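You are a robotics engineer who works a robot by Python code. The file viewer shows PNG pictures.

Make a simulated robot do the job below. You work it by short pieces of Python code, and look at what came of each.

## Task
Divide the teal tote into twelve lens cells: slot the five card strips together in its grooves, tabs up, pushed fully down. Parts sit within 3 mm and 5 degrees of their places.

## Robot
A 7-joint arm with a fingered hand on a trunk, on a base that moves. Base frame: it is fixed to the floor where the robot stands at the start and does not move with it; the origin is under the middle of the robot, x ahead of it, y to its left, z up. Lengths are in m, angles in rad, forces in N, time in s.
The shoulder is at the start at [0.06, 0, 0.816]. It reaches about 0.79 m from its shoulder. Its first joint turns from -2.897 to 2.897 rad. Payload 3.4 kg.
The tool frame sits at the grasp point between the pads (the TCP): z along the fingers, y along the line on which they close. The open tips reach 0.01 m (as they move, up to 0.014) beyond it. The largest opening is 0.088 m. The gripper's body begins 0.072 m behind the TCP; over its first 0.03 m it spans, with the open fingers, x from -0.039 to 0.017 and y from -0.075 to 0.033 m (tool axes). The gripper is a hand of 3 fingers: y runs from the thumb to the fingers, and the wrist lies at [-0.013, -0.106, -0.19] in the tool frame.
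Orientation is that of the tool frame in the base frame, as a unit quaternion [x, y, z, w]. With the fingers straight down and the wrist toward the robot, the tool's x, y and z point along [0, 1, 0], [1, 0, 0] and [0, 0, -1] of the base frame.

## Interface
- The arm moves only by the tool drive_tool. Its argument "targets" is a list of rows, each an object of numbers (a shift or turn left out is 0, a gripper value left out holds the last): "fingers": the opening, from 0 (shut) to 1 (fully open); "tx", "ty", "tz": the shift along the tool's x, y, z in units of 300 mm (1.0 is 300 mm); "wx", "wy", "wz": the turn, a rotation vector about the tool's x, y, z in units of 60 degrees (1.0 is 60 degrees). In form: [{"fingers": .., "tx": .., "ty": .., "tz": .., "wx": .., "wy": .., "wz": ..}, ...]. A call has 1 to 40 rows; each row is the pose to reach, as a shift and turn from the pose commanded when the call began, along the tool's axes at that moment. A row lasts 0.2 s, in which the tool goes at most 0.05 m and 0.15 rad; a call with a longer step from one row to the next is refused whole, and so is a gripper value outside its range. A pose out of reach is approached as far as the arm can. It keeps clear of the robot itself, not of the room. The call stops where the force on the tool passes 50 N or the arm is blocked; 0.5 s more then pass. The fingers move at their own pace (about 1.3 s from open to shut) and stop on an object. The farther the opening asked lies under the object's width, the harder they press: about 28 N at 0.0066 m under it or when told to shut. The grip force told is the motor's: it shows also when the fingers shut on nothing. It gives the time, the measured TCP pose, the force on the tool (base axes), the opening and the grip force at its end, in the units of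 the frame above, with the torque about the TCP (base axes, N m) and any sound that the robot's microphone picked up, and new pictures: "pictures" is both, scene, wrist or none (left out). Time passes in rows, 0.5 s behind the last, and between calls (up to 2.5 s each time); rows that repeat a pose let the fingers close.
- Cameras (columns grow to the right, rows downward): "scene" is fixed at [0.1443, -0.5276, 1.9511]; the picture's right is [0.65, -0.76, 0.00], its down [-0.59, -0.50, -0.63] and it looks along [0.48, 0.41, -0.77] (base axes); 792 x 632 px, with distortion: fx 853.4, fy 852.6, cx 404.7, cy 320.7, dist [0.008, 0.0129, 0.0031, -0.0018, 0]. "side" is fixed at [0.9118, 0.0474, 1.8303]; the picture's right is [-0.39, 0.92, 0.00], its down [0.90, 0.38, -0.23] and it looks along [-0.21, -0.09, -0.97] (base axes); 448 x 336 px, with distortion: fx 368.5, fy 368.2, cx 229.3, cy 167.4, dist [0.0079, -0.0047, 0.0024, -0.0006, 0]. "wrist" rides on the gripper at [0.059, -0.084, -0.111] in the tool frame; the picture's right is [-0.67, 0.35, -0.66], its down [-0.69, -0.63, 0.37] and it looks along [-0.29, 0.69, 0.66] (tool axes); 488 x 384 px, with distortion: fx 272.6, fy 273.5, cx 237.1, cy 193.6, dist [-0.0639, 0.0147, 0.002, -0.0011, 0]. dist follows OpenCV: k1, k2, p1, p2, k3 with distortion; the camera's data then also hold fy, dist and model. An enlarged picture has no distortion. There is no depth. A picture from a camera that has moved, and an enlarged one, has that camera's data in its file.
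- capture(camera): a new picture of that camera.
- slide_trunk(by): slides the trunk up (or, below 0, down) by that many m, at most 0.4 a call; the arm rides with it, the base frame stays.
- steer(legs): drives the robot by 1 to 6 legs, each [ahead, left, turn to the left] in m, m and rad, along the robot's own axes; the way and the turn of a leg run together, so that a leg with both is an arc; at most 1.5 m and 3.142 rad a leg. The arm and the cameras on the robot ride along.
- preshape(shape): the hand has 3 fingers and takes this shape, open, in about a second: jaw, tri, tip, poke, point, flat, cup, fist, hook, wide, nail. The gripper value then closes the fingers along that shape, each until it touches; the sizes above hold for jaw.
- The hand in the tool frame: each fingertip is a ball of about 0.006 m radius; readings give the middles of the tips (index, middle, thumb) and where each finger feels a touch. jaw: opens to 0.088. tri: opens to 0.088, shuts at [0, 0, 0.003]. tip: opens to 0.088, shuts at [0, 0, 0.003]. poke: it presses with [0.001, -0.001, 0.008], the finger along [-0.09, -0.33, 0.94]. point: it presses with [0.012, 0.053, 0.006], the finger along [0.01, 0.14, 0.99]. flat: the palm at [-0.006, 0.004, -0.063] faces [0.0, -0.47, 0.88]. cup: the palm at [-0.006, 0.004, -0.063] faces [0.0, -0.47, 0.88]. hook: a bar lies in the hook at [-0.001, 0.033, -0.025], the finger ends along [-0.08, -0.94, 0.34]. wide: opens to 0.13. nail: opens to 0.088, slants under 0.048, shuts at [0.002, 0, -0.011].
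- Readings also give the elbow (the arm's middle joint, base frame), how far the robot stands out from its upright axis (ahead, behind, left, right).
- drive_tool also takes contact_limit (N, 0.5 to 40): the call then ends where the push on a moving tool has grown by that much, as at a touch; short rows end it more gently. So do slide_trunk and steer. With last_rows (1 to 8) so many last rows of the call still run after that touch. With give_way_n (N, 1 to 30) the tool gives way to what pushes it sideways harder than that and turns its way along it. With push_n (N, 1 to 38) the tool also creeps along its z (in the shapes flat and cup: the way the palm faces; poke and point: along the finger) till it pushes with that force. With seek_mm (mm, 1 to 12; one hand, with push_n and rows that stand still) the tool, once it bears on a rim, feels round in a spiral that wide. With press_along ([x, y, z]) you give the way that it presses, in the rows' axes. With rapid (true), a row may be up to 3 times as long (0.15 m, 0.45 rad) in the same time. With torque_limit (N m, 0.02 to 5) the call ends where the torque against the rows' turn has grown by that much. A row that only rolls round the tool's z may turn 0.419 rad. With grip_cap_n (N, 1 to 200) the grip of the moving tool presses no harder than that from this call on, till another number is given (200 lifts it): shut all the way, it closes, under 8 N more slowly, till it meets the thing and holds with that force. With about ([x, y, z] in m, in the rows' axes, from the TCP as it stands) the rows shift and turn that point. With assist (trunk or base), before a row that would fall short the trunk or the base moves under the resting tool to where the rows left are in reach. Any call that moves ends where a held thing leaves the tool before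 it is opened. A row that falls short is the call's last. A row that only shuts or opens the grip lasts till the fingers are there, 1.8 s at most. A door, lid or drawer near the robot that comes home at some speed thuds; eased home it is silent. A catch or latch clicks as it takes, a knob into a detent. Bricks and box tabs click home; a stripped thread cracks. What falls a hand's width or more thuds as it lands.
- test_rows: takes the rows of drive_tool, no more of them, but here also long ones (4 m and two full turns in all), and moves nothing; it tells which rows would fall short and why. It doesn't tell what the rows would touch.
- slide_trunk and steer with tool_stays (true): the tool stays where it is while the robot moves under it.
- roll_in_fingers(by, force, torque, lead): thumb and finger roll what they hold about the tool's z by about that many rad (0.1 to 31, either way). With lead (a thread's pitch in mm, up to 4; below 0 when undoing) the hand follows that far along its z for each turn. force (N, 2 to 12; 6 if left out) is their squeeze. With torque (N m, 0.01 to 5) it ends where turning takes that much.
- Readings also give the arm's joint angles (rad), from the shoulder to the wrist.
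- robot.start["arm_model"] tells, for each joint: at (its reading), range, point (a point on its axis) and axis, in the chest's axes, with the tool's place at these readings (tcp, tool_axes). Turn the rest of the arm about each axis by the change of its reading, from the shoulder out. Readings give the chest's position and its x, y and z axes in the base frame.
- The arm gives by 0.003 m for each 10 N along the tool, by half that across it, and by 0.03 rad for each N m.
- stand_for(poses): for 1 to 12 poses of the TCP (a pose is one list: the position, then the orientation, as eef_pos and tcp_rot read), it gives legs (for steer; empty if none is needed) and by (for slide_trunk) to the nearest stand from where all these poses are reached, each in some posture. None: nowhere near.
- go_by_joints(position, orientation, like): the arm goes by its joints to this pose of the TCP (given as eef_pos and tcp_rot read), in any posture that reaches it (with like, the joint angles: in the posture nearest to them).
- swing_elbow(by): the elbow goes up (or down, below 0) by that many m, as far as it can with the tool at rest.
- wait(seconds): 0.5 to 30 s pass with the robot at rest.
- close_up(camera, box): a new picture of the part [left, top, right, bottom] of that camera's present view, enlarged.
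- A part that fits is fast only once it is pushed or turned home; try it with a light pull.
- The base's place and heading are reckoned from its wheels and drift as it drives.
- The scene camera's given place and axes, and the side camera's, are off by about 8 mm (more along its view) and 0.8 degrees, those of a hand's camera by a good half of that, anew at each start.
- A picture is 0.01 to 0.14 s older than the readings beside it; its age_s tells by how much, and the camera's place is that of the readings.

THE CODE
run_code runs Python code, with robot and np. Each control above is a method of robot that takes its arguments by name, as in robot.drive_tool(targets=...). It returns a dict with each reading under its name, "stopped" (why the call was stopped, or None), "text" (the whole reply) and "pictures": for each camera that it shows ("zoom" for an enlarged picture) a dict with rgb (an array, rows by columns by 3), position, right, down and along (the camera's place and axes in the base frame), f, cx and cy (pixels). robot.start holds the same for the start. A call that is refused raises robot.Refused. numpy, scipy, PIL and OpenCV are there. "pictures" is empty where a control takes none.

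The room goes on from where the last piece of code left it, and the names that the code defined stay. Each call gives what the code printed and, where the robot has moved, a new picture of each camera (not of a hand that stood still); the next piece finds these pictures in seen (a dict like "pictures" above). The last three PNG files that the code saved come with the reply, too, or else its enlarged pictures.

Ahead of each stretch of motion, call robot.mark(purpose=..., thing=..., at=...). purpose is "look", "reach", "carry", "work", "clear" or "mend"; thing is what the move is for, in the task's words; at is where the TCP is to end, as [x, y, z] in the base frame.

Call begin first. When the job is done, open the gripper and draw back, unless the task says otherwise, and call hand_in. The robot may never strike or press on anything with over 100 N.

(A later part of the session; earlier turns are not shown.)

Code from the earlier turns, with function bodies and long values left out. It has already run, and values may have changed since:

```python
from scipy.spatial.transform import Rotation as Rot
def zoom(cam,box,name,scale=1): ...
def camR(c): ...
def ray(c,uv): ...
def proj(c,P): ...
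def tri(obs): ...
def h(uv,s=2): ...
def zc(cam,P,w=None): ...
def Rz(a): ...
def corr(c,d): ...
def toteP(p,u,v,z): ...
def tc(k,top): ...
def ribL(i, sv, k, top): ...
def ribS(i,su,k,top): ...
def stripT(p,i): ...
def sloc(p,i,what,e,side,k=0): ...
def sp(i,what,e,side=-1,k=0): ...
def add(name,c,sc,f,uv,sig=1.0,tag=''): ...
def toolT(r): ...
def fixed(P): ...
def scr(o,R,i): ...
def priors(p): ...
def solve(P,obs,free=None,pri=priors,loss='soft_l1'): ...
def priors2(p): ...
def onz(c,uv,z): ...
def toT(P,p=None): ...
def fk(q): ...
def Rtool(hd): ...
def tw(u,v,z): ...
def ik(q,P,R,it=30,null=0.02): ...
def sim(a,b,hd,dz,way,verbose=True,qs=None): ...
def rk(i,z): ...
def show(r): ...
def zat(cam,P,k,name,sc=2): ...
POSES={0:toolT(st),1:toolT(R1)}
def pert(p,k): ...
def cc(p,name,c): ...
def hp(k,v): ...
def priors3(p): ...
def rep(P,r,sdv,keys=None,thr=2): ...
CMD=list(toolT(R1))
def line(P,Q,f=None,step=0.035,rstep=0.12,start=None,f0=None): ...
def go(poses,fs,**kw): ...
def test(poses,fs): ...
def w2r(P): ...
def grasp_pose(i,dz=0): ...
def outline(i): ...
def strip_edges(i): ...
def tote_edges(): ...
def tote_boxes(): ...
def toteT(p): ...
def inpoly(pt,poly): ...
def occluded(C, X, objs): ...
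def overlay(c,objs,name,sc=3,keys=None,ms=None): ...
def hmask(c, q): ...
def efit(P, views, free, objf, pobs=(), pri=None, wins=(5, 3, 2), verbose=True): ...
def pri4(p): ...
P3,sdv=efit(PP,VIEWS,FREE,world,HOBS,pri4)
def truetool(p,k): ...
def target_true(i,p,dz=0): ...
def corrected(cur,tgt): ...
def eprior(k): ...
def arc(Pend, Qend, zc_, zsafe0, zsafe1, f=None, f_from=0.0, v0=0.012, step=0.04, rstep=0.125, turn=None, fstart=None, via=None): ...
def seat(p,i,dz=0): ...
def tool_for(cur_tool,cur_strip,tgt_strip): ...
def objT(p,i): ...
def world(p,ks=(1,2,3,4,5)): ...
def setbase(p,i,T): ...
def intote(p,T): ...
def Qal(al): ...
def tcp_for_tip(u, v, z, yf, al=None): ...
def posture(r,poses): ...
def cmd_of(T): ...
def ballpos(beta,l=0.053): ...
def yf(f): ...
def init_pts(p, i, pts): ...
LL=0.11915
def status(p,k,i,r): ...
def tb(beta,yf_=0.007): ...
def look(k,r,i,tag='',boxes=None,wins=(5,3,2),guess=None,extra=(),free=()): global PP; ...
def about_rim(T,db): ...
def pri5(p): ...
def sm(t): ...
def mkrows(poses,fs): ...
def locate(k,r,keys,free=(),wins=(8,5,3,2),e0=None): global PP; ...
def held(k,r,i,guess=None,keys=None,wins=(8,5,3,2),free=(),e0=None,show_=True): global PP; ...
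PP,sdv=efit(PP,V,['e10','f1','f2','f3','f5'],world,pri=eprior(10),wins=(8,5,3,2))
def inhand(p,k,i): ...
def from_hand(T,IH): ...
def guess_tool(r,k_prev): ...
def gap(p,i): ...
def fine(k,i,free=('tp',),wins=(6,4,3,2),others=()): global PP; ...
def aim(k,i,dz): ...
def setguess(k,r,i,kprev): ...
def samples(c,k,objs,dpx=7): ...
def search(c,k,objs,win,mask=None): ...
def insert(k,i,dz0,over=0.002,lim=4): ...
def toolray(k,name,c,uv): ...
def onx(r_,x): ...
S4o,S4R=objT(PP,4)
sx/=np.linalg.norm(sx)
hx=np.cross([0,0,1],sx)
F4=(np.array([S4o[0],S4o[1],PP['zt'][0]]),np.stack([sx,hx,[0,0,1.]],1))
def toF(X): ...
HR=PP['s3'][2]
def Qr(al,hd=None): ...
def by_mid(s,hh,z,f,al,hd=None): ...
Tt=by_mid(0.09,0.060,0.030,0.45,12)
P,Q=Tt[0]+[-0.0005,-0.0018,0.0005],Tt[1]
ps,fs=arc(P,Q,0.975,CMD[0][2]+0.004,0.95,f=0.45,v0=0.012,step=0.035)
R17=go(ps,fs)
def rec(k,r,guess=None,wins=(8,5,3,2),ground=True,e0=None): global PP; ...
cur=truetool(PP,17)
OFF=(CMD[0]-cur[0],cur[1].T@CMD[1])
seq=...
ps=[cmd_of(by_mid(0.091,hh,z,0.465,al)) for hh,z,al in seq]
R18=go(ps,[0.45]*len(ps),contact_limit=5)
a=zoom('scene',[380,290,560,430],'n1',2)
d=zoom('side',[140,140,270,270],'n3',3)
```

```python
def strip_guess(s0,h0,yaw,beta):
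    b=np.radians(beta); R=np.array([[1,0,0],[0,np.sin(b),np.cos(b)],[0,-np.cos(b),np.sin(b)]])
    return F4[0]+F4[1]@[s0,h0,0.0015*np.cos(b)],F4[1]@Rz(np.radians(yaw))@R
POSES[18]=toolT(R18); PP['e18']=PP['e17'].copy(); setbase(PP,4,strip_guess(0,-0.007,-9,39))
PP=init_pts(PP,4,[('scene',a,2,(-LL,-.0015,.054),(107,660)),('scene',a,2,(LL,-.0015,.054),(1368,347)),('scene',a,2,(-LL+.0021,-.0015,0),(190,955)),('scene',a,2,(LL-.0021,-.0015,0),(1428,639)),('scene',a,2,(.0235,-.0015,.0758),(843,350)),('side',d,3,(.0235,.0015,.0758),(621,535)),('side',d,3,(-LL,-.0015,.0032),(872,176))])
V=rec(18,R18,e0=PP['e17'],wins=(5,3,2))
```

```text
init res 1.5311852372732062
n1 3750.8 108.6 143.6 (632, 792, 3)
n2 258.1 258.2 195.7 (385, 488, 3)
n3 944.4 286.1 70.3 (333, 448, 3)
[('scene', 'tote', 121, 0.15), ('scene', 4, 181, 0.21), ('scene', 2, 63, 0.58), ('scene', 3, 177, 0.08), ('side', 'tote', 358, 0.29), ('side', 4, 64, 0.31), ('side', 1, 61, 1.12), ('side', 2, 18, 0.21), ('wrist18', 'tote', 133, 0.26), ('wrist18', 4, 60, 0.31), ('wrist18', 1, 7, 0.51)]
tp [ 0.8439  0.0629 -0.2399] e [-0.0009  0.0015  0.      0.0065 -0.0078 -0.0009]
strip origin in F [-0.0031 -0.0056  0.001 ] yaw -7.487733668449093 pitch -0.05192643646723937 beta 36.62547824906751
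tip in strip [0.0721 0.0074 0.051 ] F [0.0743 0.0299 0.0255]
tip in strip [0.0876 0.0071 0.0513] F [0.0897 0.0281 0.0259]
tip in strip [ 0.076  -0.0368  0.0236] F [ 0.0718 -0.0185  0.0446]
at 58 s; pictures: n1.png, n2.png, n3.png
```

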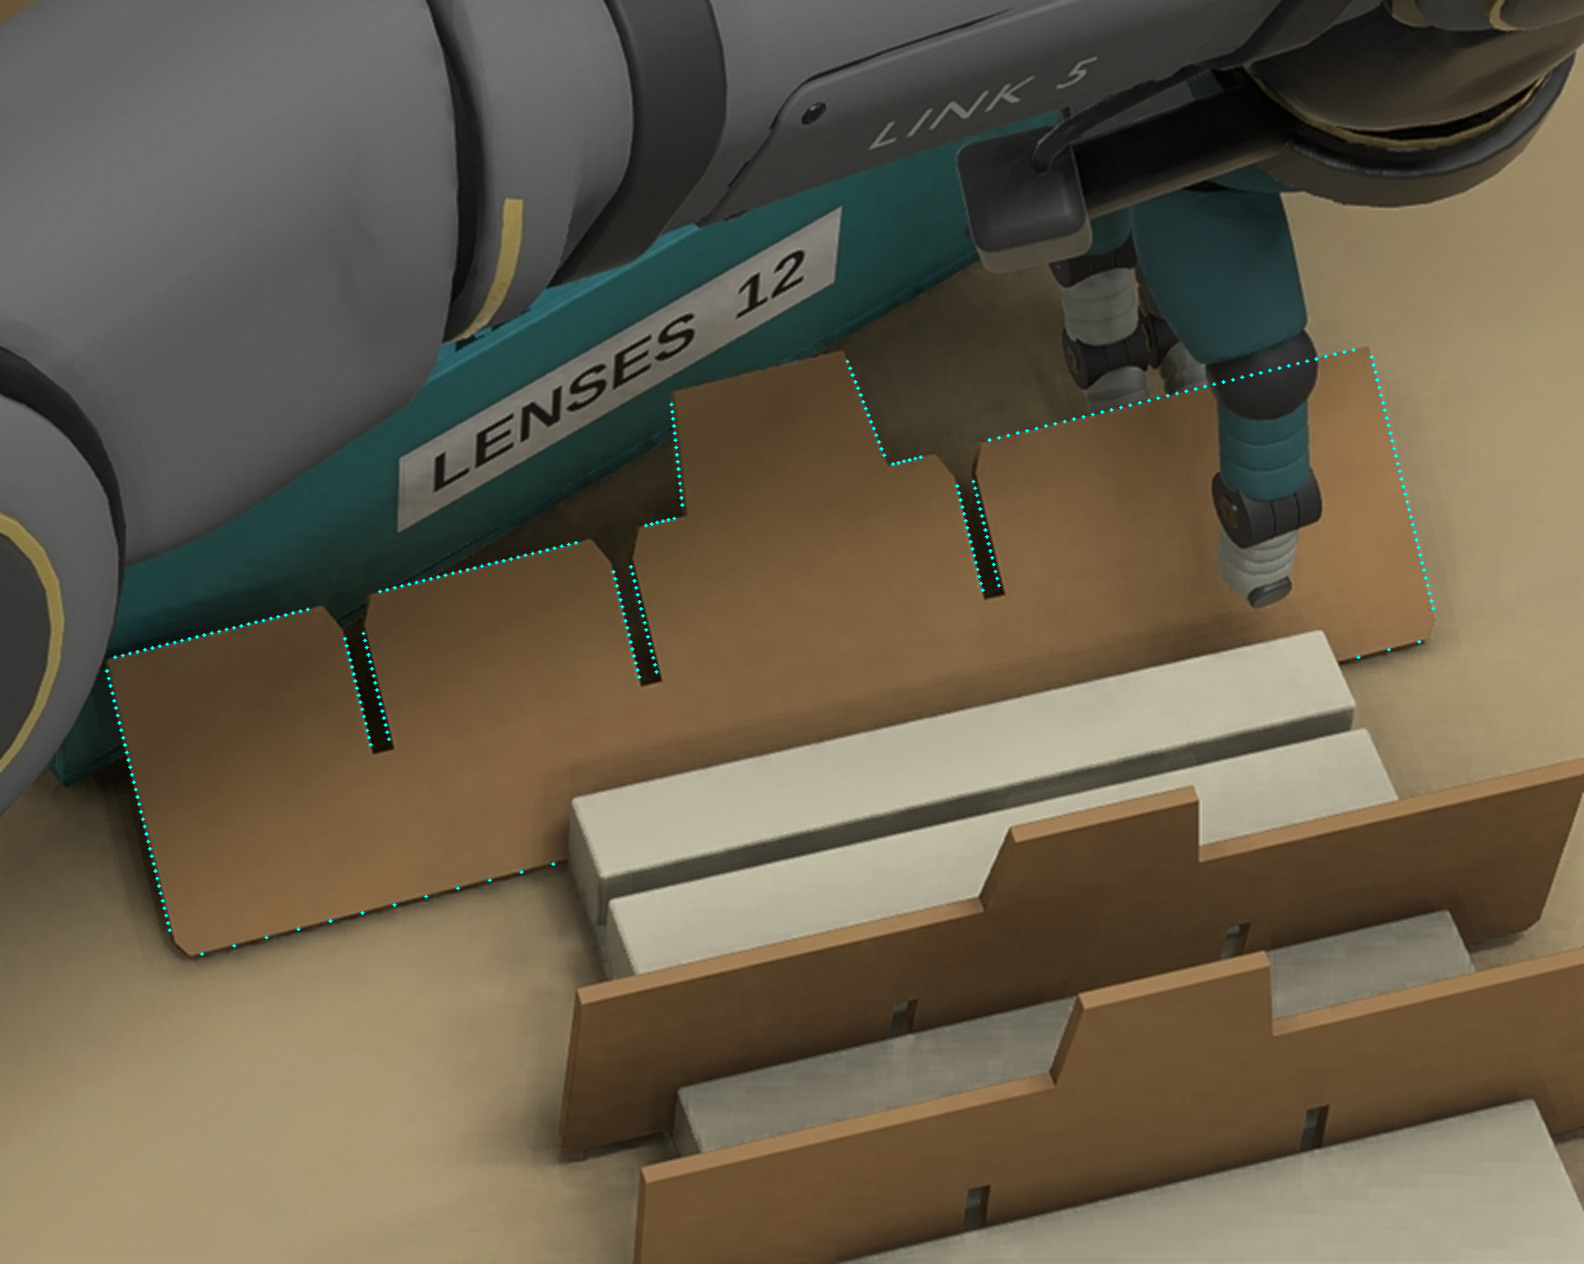

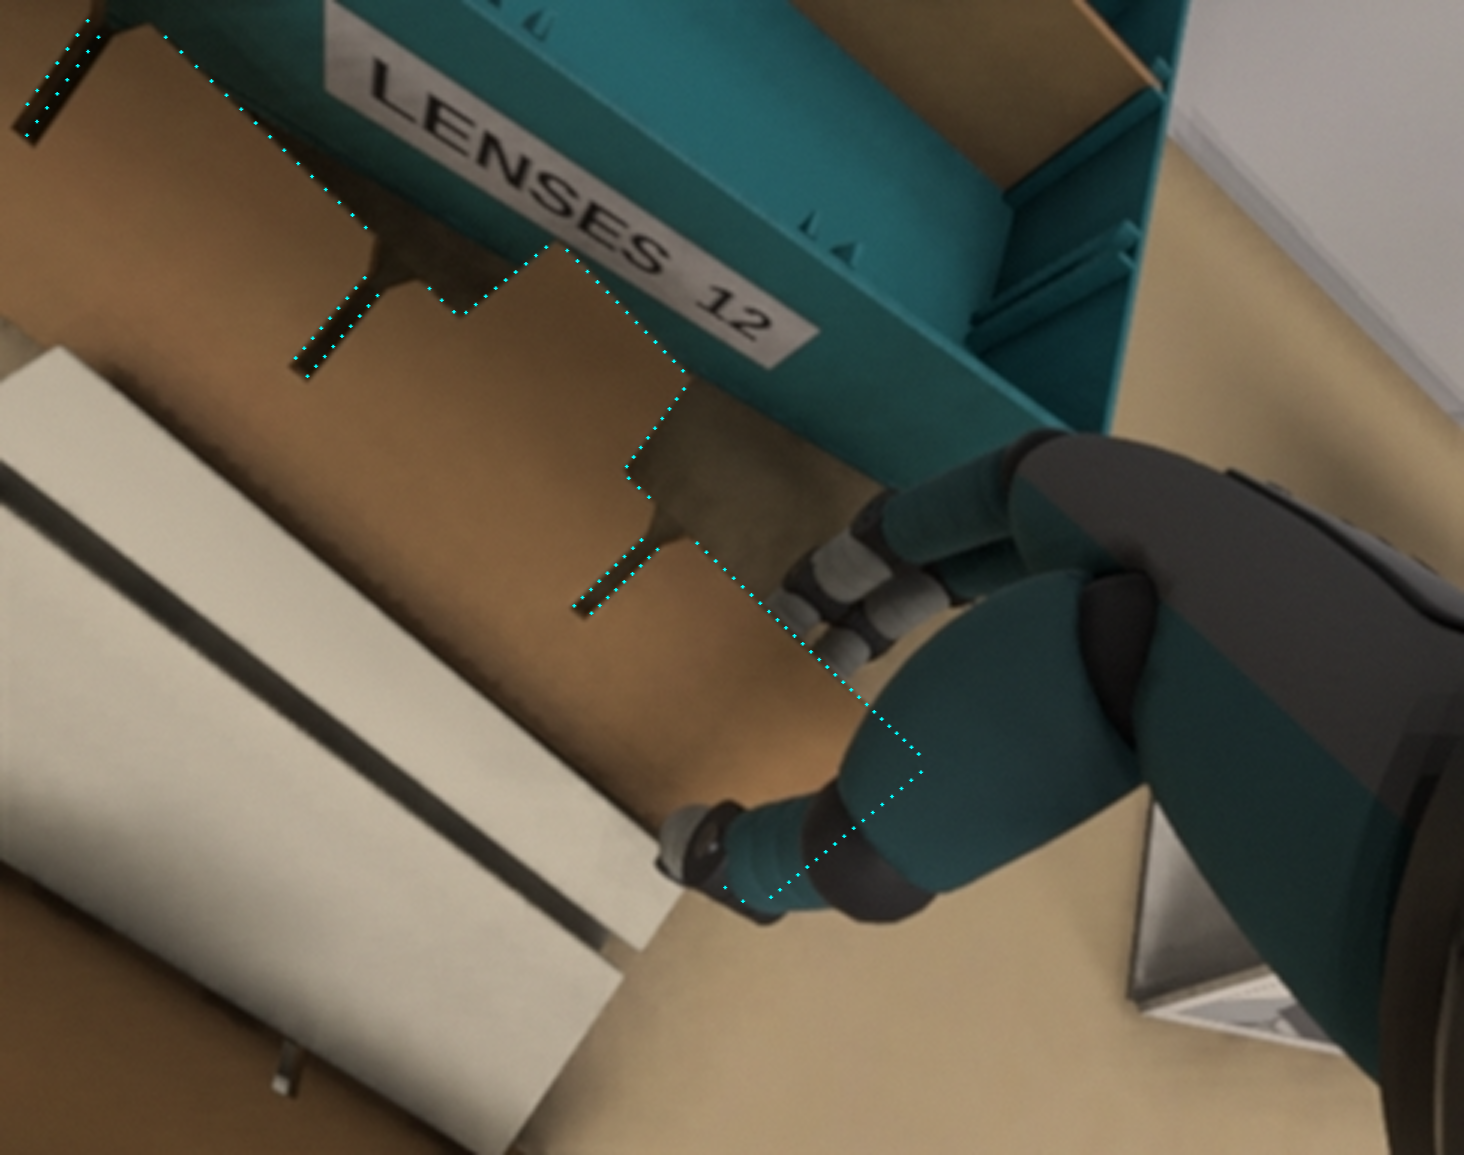

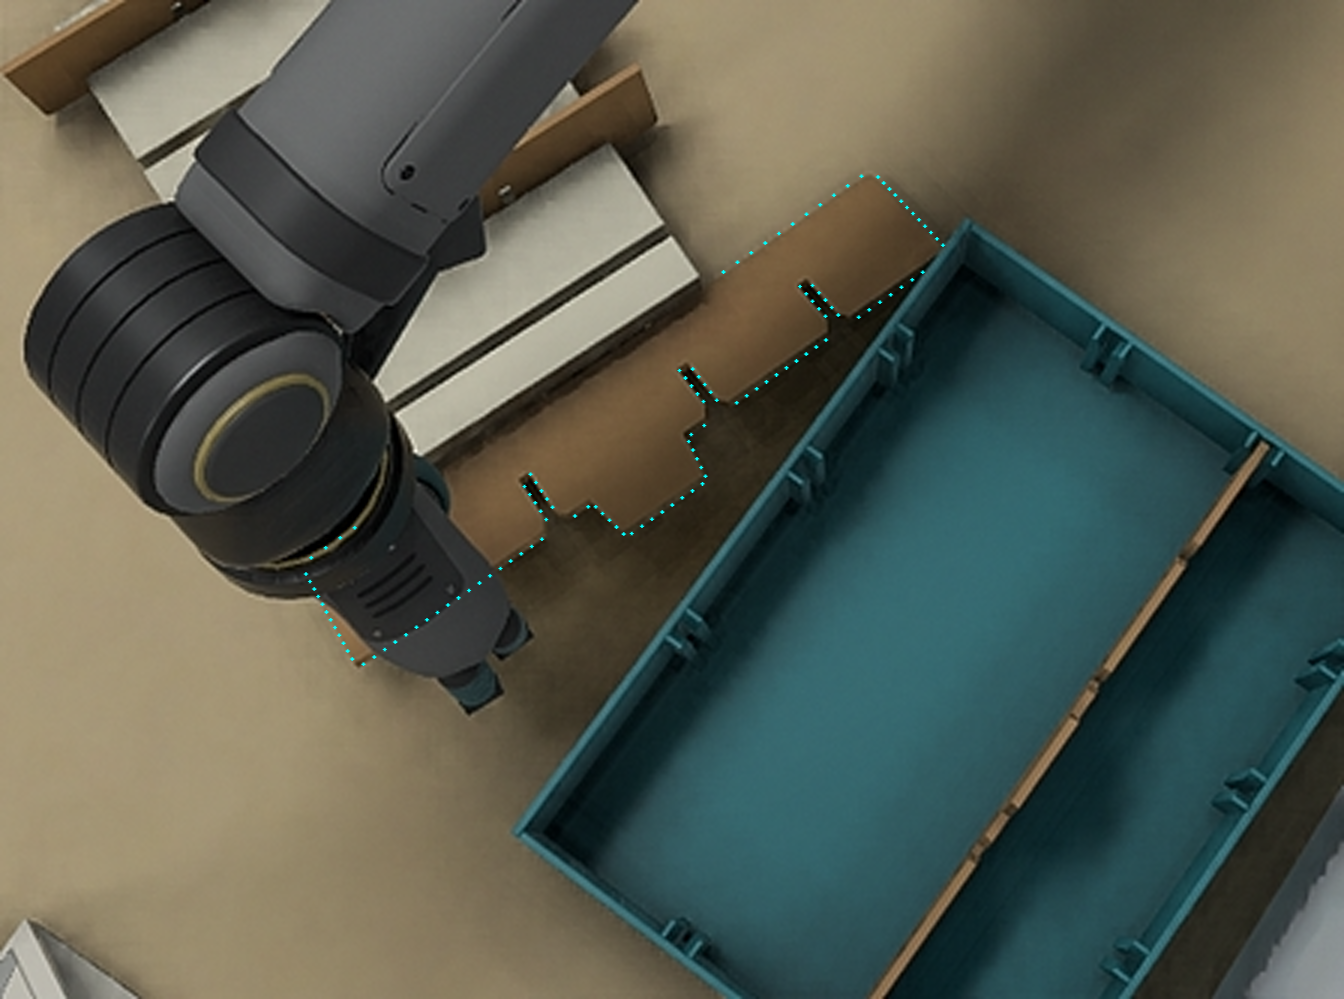

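```python
cur=truetool(PP,18); OFF=(CMD[0]-cur[0],cur[1].T@CMD[1]); print(OFF[0])
FO=F4; F4=(FO[0]+FO[1]@[-0.0031,-0.0072,0],Rz(HR)); sx,hx=F4[1][:,0],F4[1][:,1]
print(toF(cur[0]+cur[1]@R18['fingertips'][1]), 'rack side',toF(stripT(P3,1)[0]))
def mpos(beta,l,shift=0):
    b=np.radians(beta); return shift+l*np.cos(b)+0.0072*np.sin(b), l*np.sin(b)-0.0057*np.cos(b)
seq=[(0.0857,40,.050,.001,.45,20),(0.0857,45,.047,0,.45,20),(0.0857,51,.044,0,.42,19),(0.0857,58,.043,0,.38,17),(0.085,65,.043,0,.34,15),(0.082,71,.043,0,.30,13),(0.075,76,.043,0,.27,12),(0.064,78,.043,0,.25,11),(0.052,79,.043,0,.24,11),(0.040,79,.043,0,.24,11),(0.028,79,.043,0,.24,11),(0.019,79,.043,0,.24,11),(0.0135,79,.043,0,.24,11)]
ps=[cmd_of(by_mid(s,*mpos(b_,l,sh),f+0.015,al)) for s,b_,l,sh,f,al in seq]; fs=[q[4] for q in seq]; test(ps,fs)
R19=go(ps,fs,contact_limit=5)
V=rec(19,R19,guess=strip_guess(0,0,0,79),e0=PP['e18']*0.5,wins=(14,9,5,3,2))
```

```text
[ 0.0012 -0.0029  0.0013]
[0.0857 0.05   0.0259] rack side [ 0.0224 -0.02    0.0048]
every row is in reach
fingertips at the last pose, as now bent (base frame): [[0.802, -0.085, 0.899], [0.815, -0.093, 0.9], [0.778, -0.129, 0.911]]
{'stopped': None, 'time_s': 62.3, 'eef_pos': [0.7922, -0.1086, 0.9076], 'tcp_rot': [0.29, 0.952, -0.099, -0.03], 'force': [-1.0, 0.1, -0.3], 'ft_torque': [0.0, 0.01, -0.02], 'gripper_width': 0.0203, 'gripper_force': 0.2, 'fingertips': [[0.0052, 0.0163, 0.0033], [-0.0088, 0.0174, 0.0031], [-0.0001, -0.0168, 0.0021]], 'joint angles': [-0.154, 0.534, -0.319, 1.52, 0.67, 1.08, -1.604], 'elbow': [0.4919, -0.0599, 1.2224], 'robot x, y, heading': [0.2769, -0.0348, -0.196], 'chest position': [0.2759, -0.0317, 1.0137]}
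["joints allow a turn about the tool's z of: [3.491, -1.047]"]
meas-cmd [ 0.2216  0.0328 -1.4387] [-2.0488  0.0671  2.4556]
n1 3750.8 108.6 143.6 (632, 792, 3)
n2 258.1 258.2 195.7 (385, 488, 3)
n3 944.4 286.1 70.3 (333, 448, 3)
[('scene', 'tote', 104, 0.14), ('scene', 4, 260, 0.18), ('scene', 2, 63, 0.61), ('scene', 3, 177, 0.09), ('side', 'tote', 360, 0.28), ('side', 4, 57, 0.24), ('side', 1, 58, 1.13), ('side', 2, 33, 0.28), ('side', 3, 18, 0.33), ('wrist19', 'tote', 140, 0.37), ('wrist19', 4, 96, 0.16), ('wrist19', 1, 27, 0.19), ('wrist19', 2, 43, 0.15)]
tp [ 0.8439  0.0629 -0.2401] e [-0.0001  0.0006  0.0015  0.0017 -0.0021  0.0018]
strip origin in F [-0.0003  0.0011 -0.0004] yaw 0.08558554515327918 pitch -0.010834362061380904 beta 84.70245339382912
tip in strip [0.001  0.0079 0.0434] F [0.0006 0.0129 0.0421]
tip in strip [0.015  0.0091 0.0435] F [0.0146 0.0141 0.0421]
tip in strip [ 0.0064 -0.0248  0.0483] F [ 0.0061 -0.0192  0.05  ]
at 62 s; pictures: scene, wrist, side, n1.png, n2.png, n3.png
```

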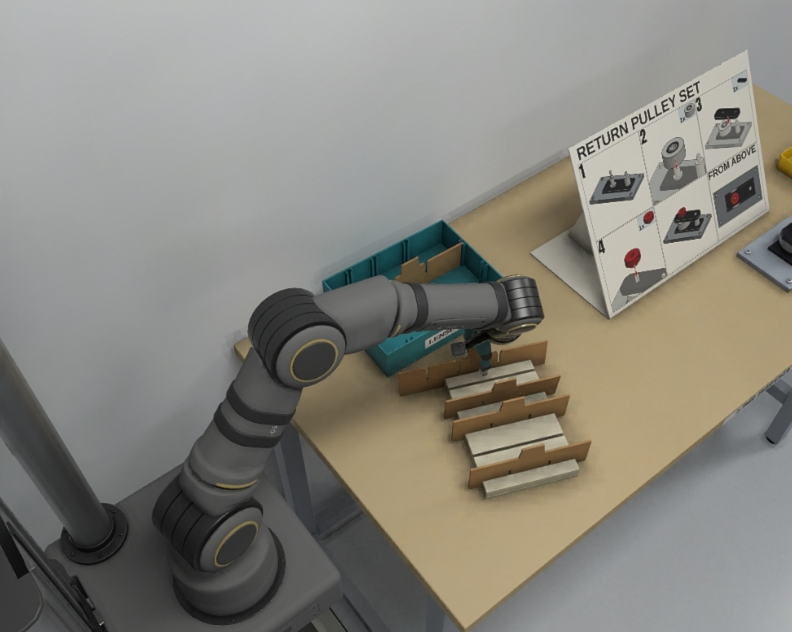

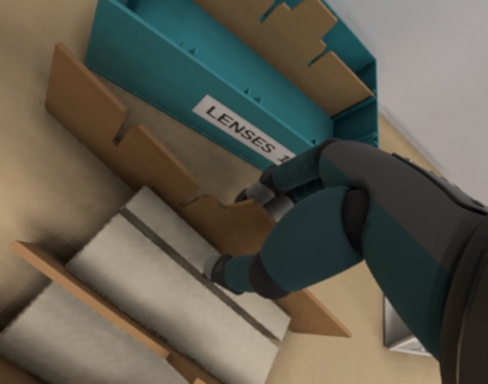

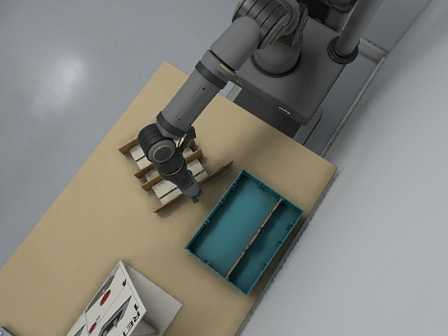

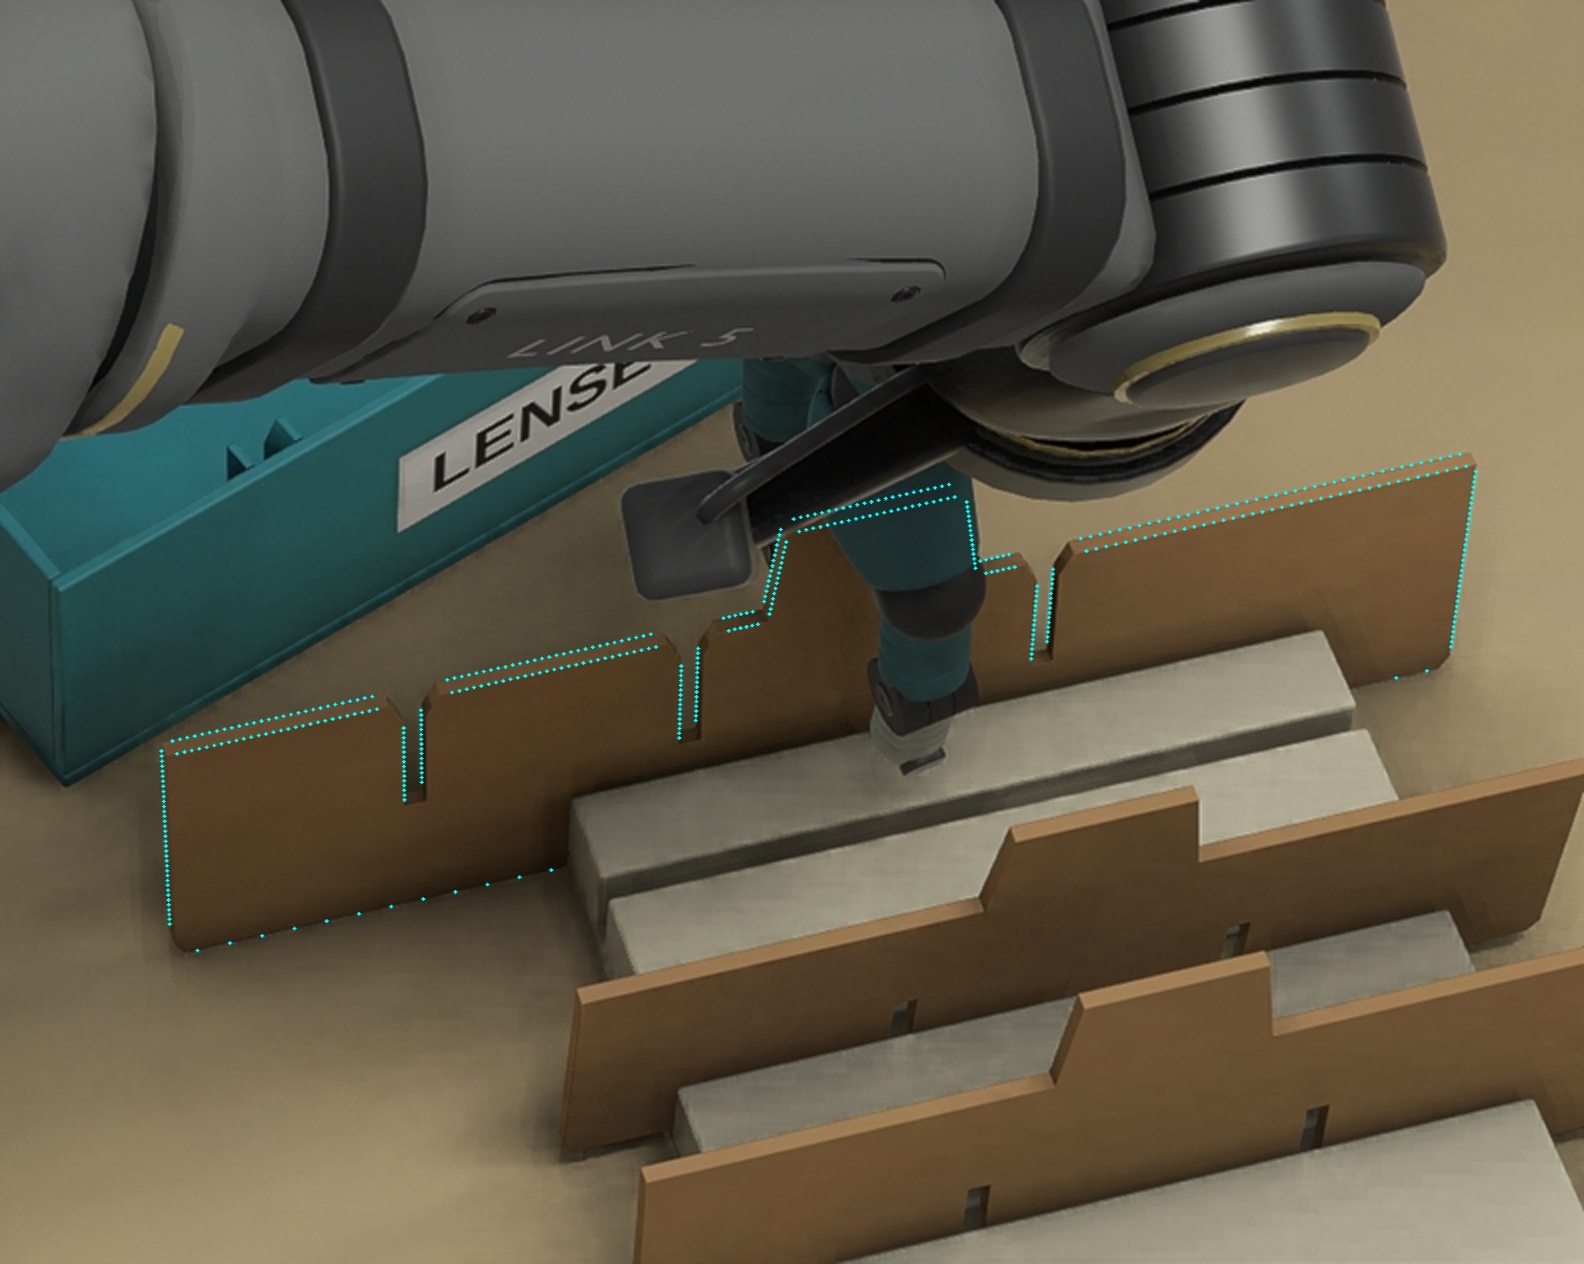

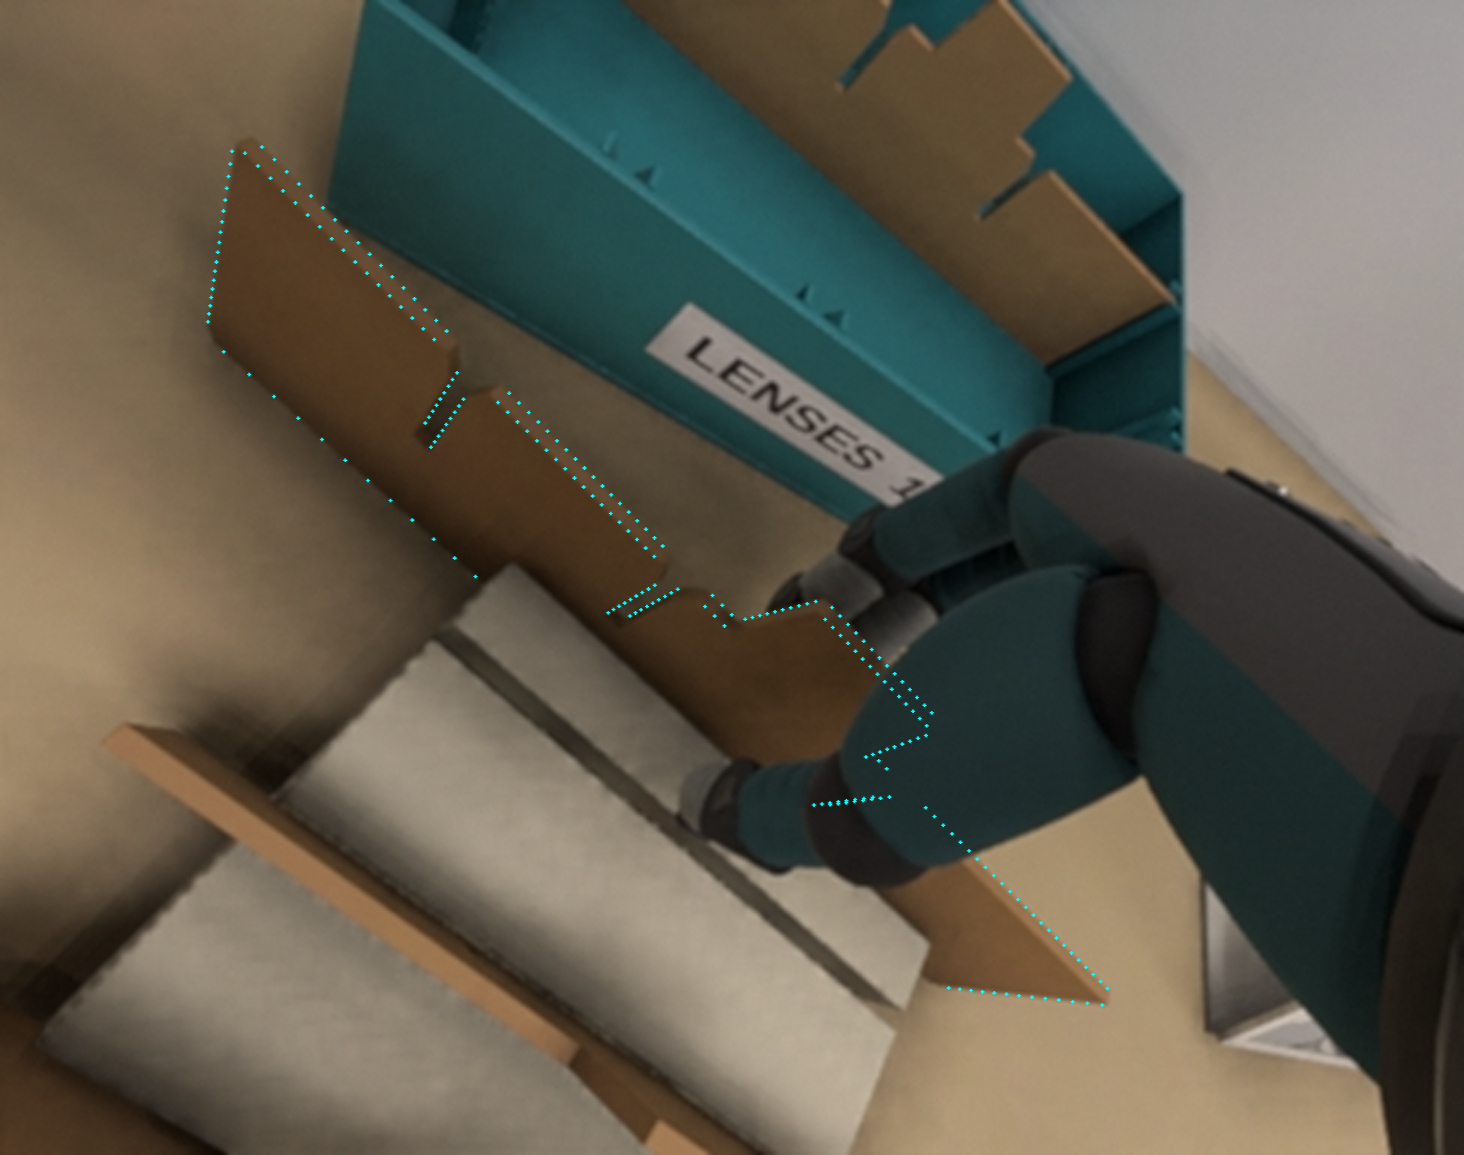

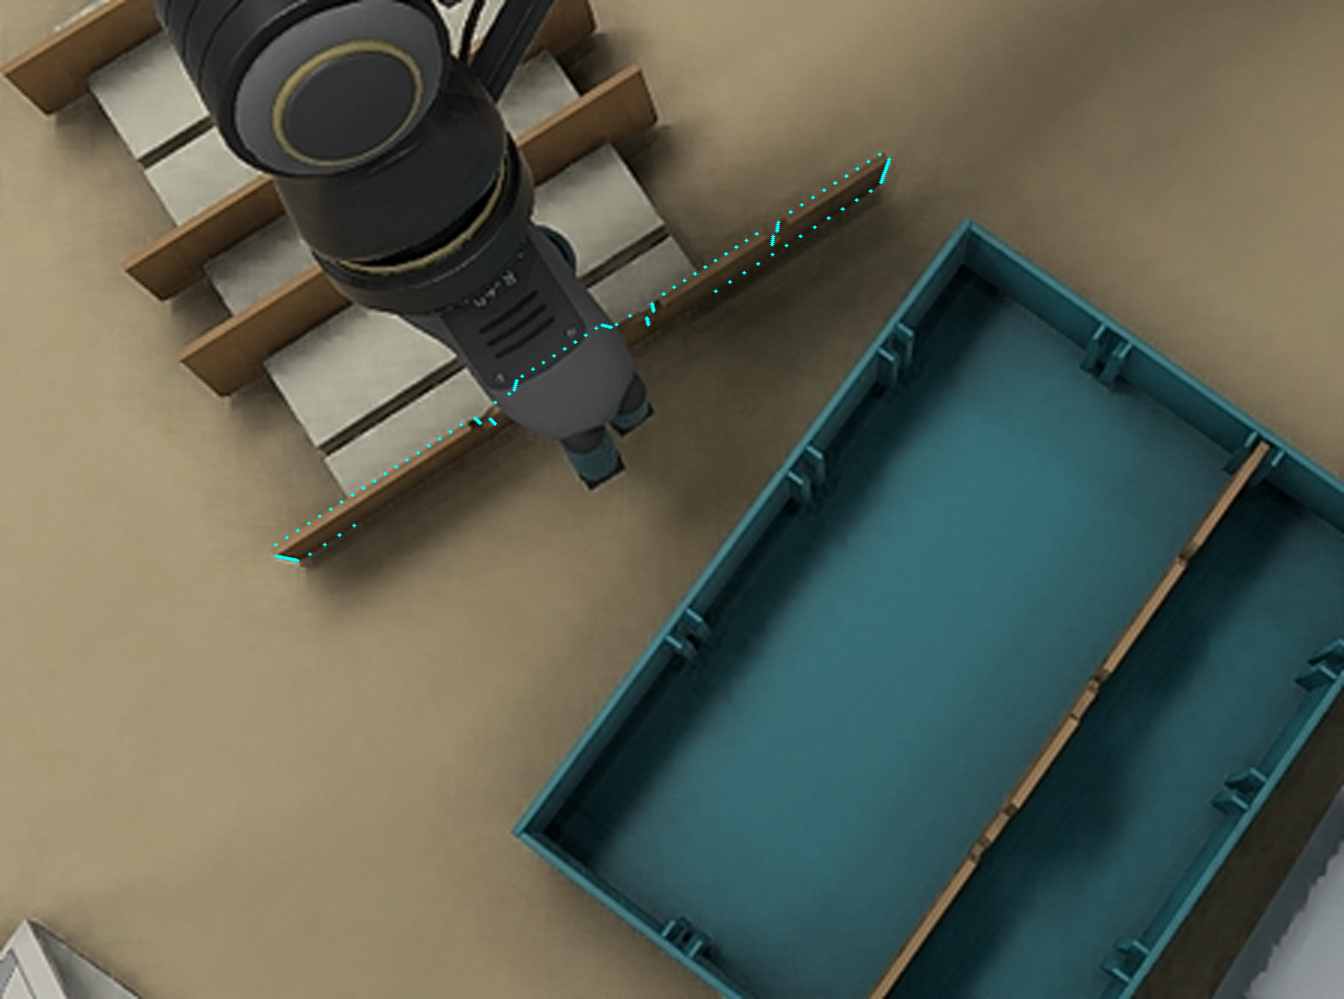

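```python
cur=truetool(PP,19); OFF=(CMD[0]-cur[0],cur[1].T@CMD[1]); print(OFF[0],toF(cur[0]))
Tt=cmd_of((F4[0]+F4[1]@[0.004,0.0068,0.047],Qr(np.radians(5))))
ps,fs=line(*Tt,0.10,step=0.004,rstep=0.04); print(len(ps))
robot.mark(purpose='mend',thing='long card strip',at=list(Tt[0]))
R20=go(ps+[ps[-1]],fs+[0.0],grip_cap_n=6)
V=rec(20,R20,guess=strip_guess(0,0.0011,0,83),e0=PP['e19'],wins=(10,7,4,3,2),ground=False)
```

```text
[ 0.0006 -0.0008 -0.    ] [ 0.0059 -0.0023  0.0486]
4
{'stopped': None, 'time_s': 64.5, 'eef_pos': [0.7958, -0.0996, 0.907], 'tcp_rot': [0.295, 0.955, -0.04, -0.015], 'force': [0.0, 0.3, -0.4], 'ft_torque': [0.03, -0.01, 0.03], 'gripper_width': 0.0, 'gripper_force': 6.1, 'fingertips': [[0.0053, 0.0059, 0.0033], [-0.0084, 0.0057, 0.0051], [0.0005, -0.0053, 0.0031]], 'joint angles': [-0.089, 0.522, -0.269, 1.567, 0.792, 1.063, -1.702], 'elbow': [0.4895, -0.0719, 1.2232], 'robot x, y, heading': [0.2769, -0.0348, -0.196], 'chest position': [0.2759, -0.0318, 1.0136]}
['touch: [[0.0047, 0.0014, 0.0032], [-0.0094, 0.0024, 0.0043], [-0.0002, -0.0009, 0.0028]]', "joints allow a turn about the tool's z of: [3.491, -1.222]"]
meas-cmd [ 0.3003  0.4032 -0.4034] [ 3.8844  0.5915 -1.0204]
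n1 3750.8 108.6 143.6 (632, 792, 3)
n2 258.1 258.2 195.7 (385, 488, 3)
n3 944.4 286.1 70.3 (333, 448, 3)
[('scene', 'tote', 70, 0.11), ('scene', 4, 185, 0.13), ('scene', 2, 60, 0.6), ('scene', 3, 177, 0.11), ('side', 'tote', 358, 0.25), ('side', 4, 63, 0.2), ('side', 1, 61, 1.12), ('side', 2, 33, 0.28), ('side', 3, 18, 0.28), ('wrist20', 'tote', 152, 0.31), ('wrist20', 4, 102, 0.2), ('wrist20', 1, 30, 0.21), ('wrist20', 2, 11, 0.77)]
tp [ 0.8439  0.0629 -0.2401] e [-0.0001  0.0007  0.0006  0.0025 -0.001   0.0017]
strip origin in F [-0.0003  0.0012 -0.0008] yaw 0.07251168362723907 pitch -0.051110875464485256 beta 82.16217155280951
tip in strip [-0.0012  0.0056  0.0454] F [-0.0015  0.0129  0.0434]
tip in strip [0.0125 0.0055 0.0436] F [0.0122 0.0125 0.0416]
tip in strip [ 0.0035 -0.0056  0.045 ] F [0.0033 0.0018 0.0445]
at 64 s; pictures: scene, wrist, side, n1.png, n2.png, n3.png
```

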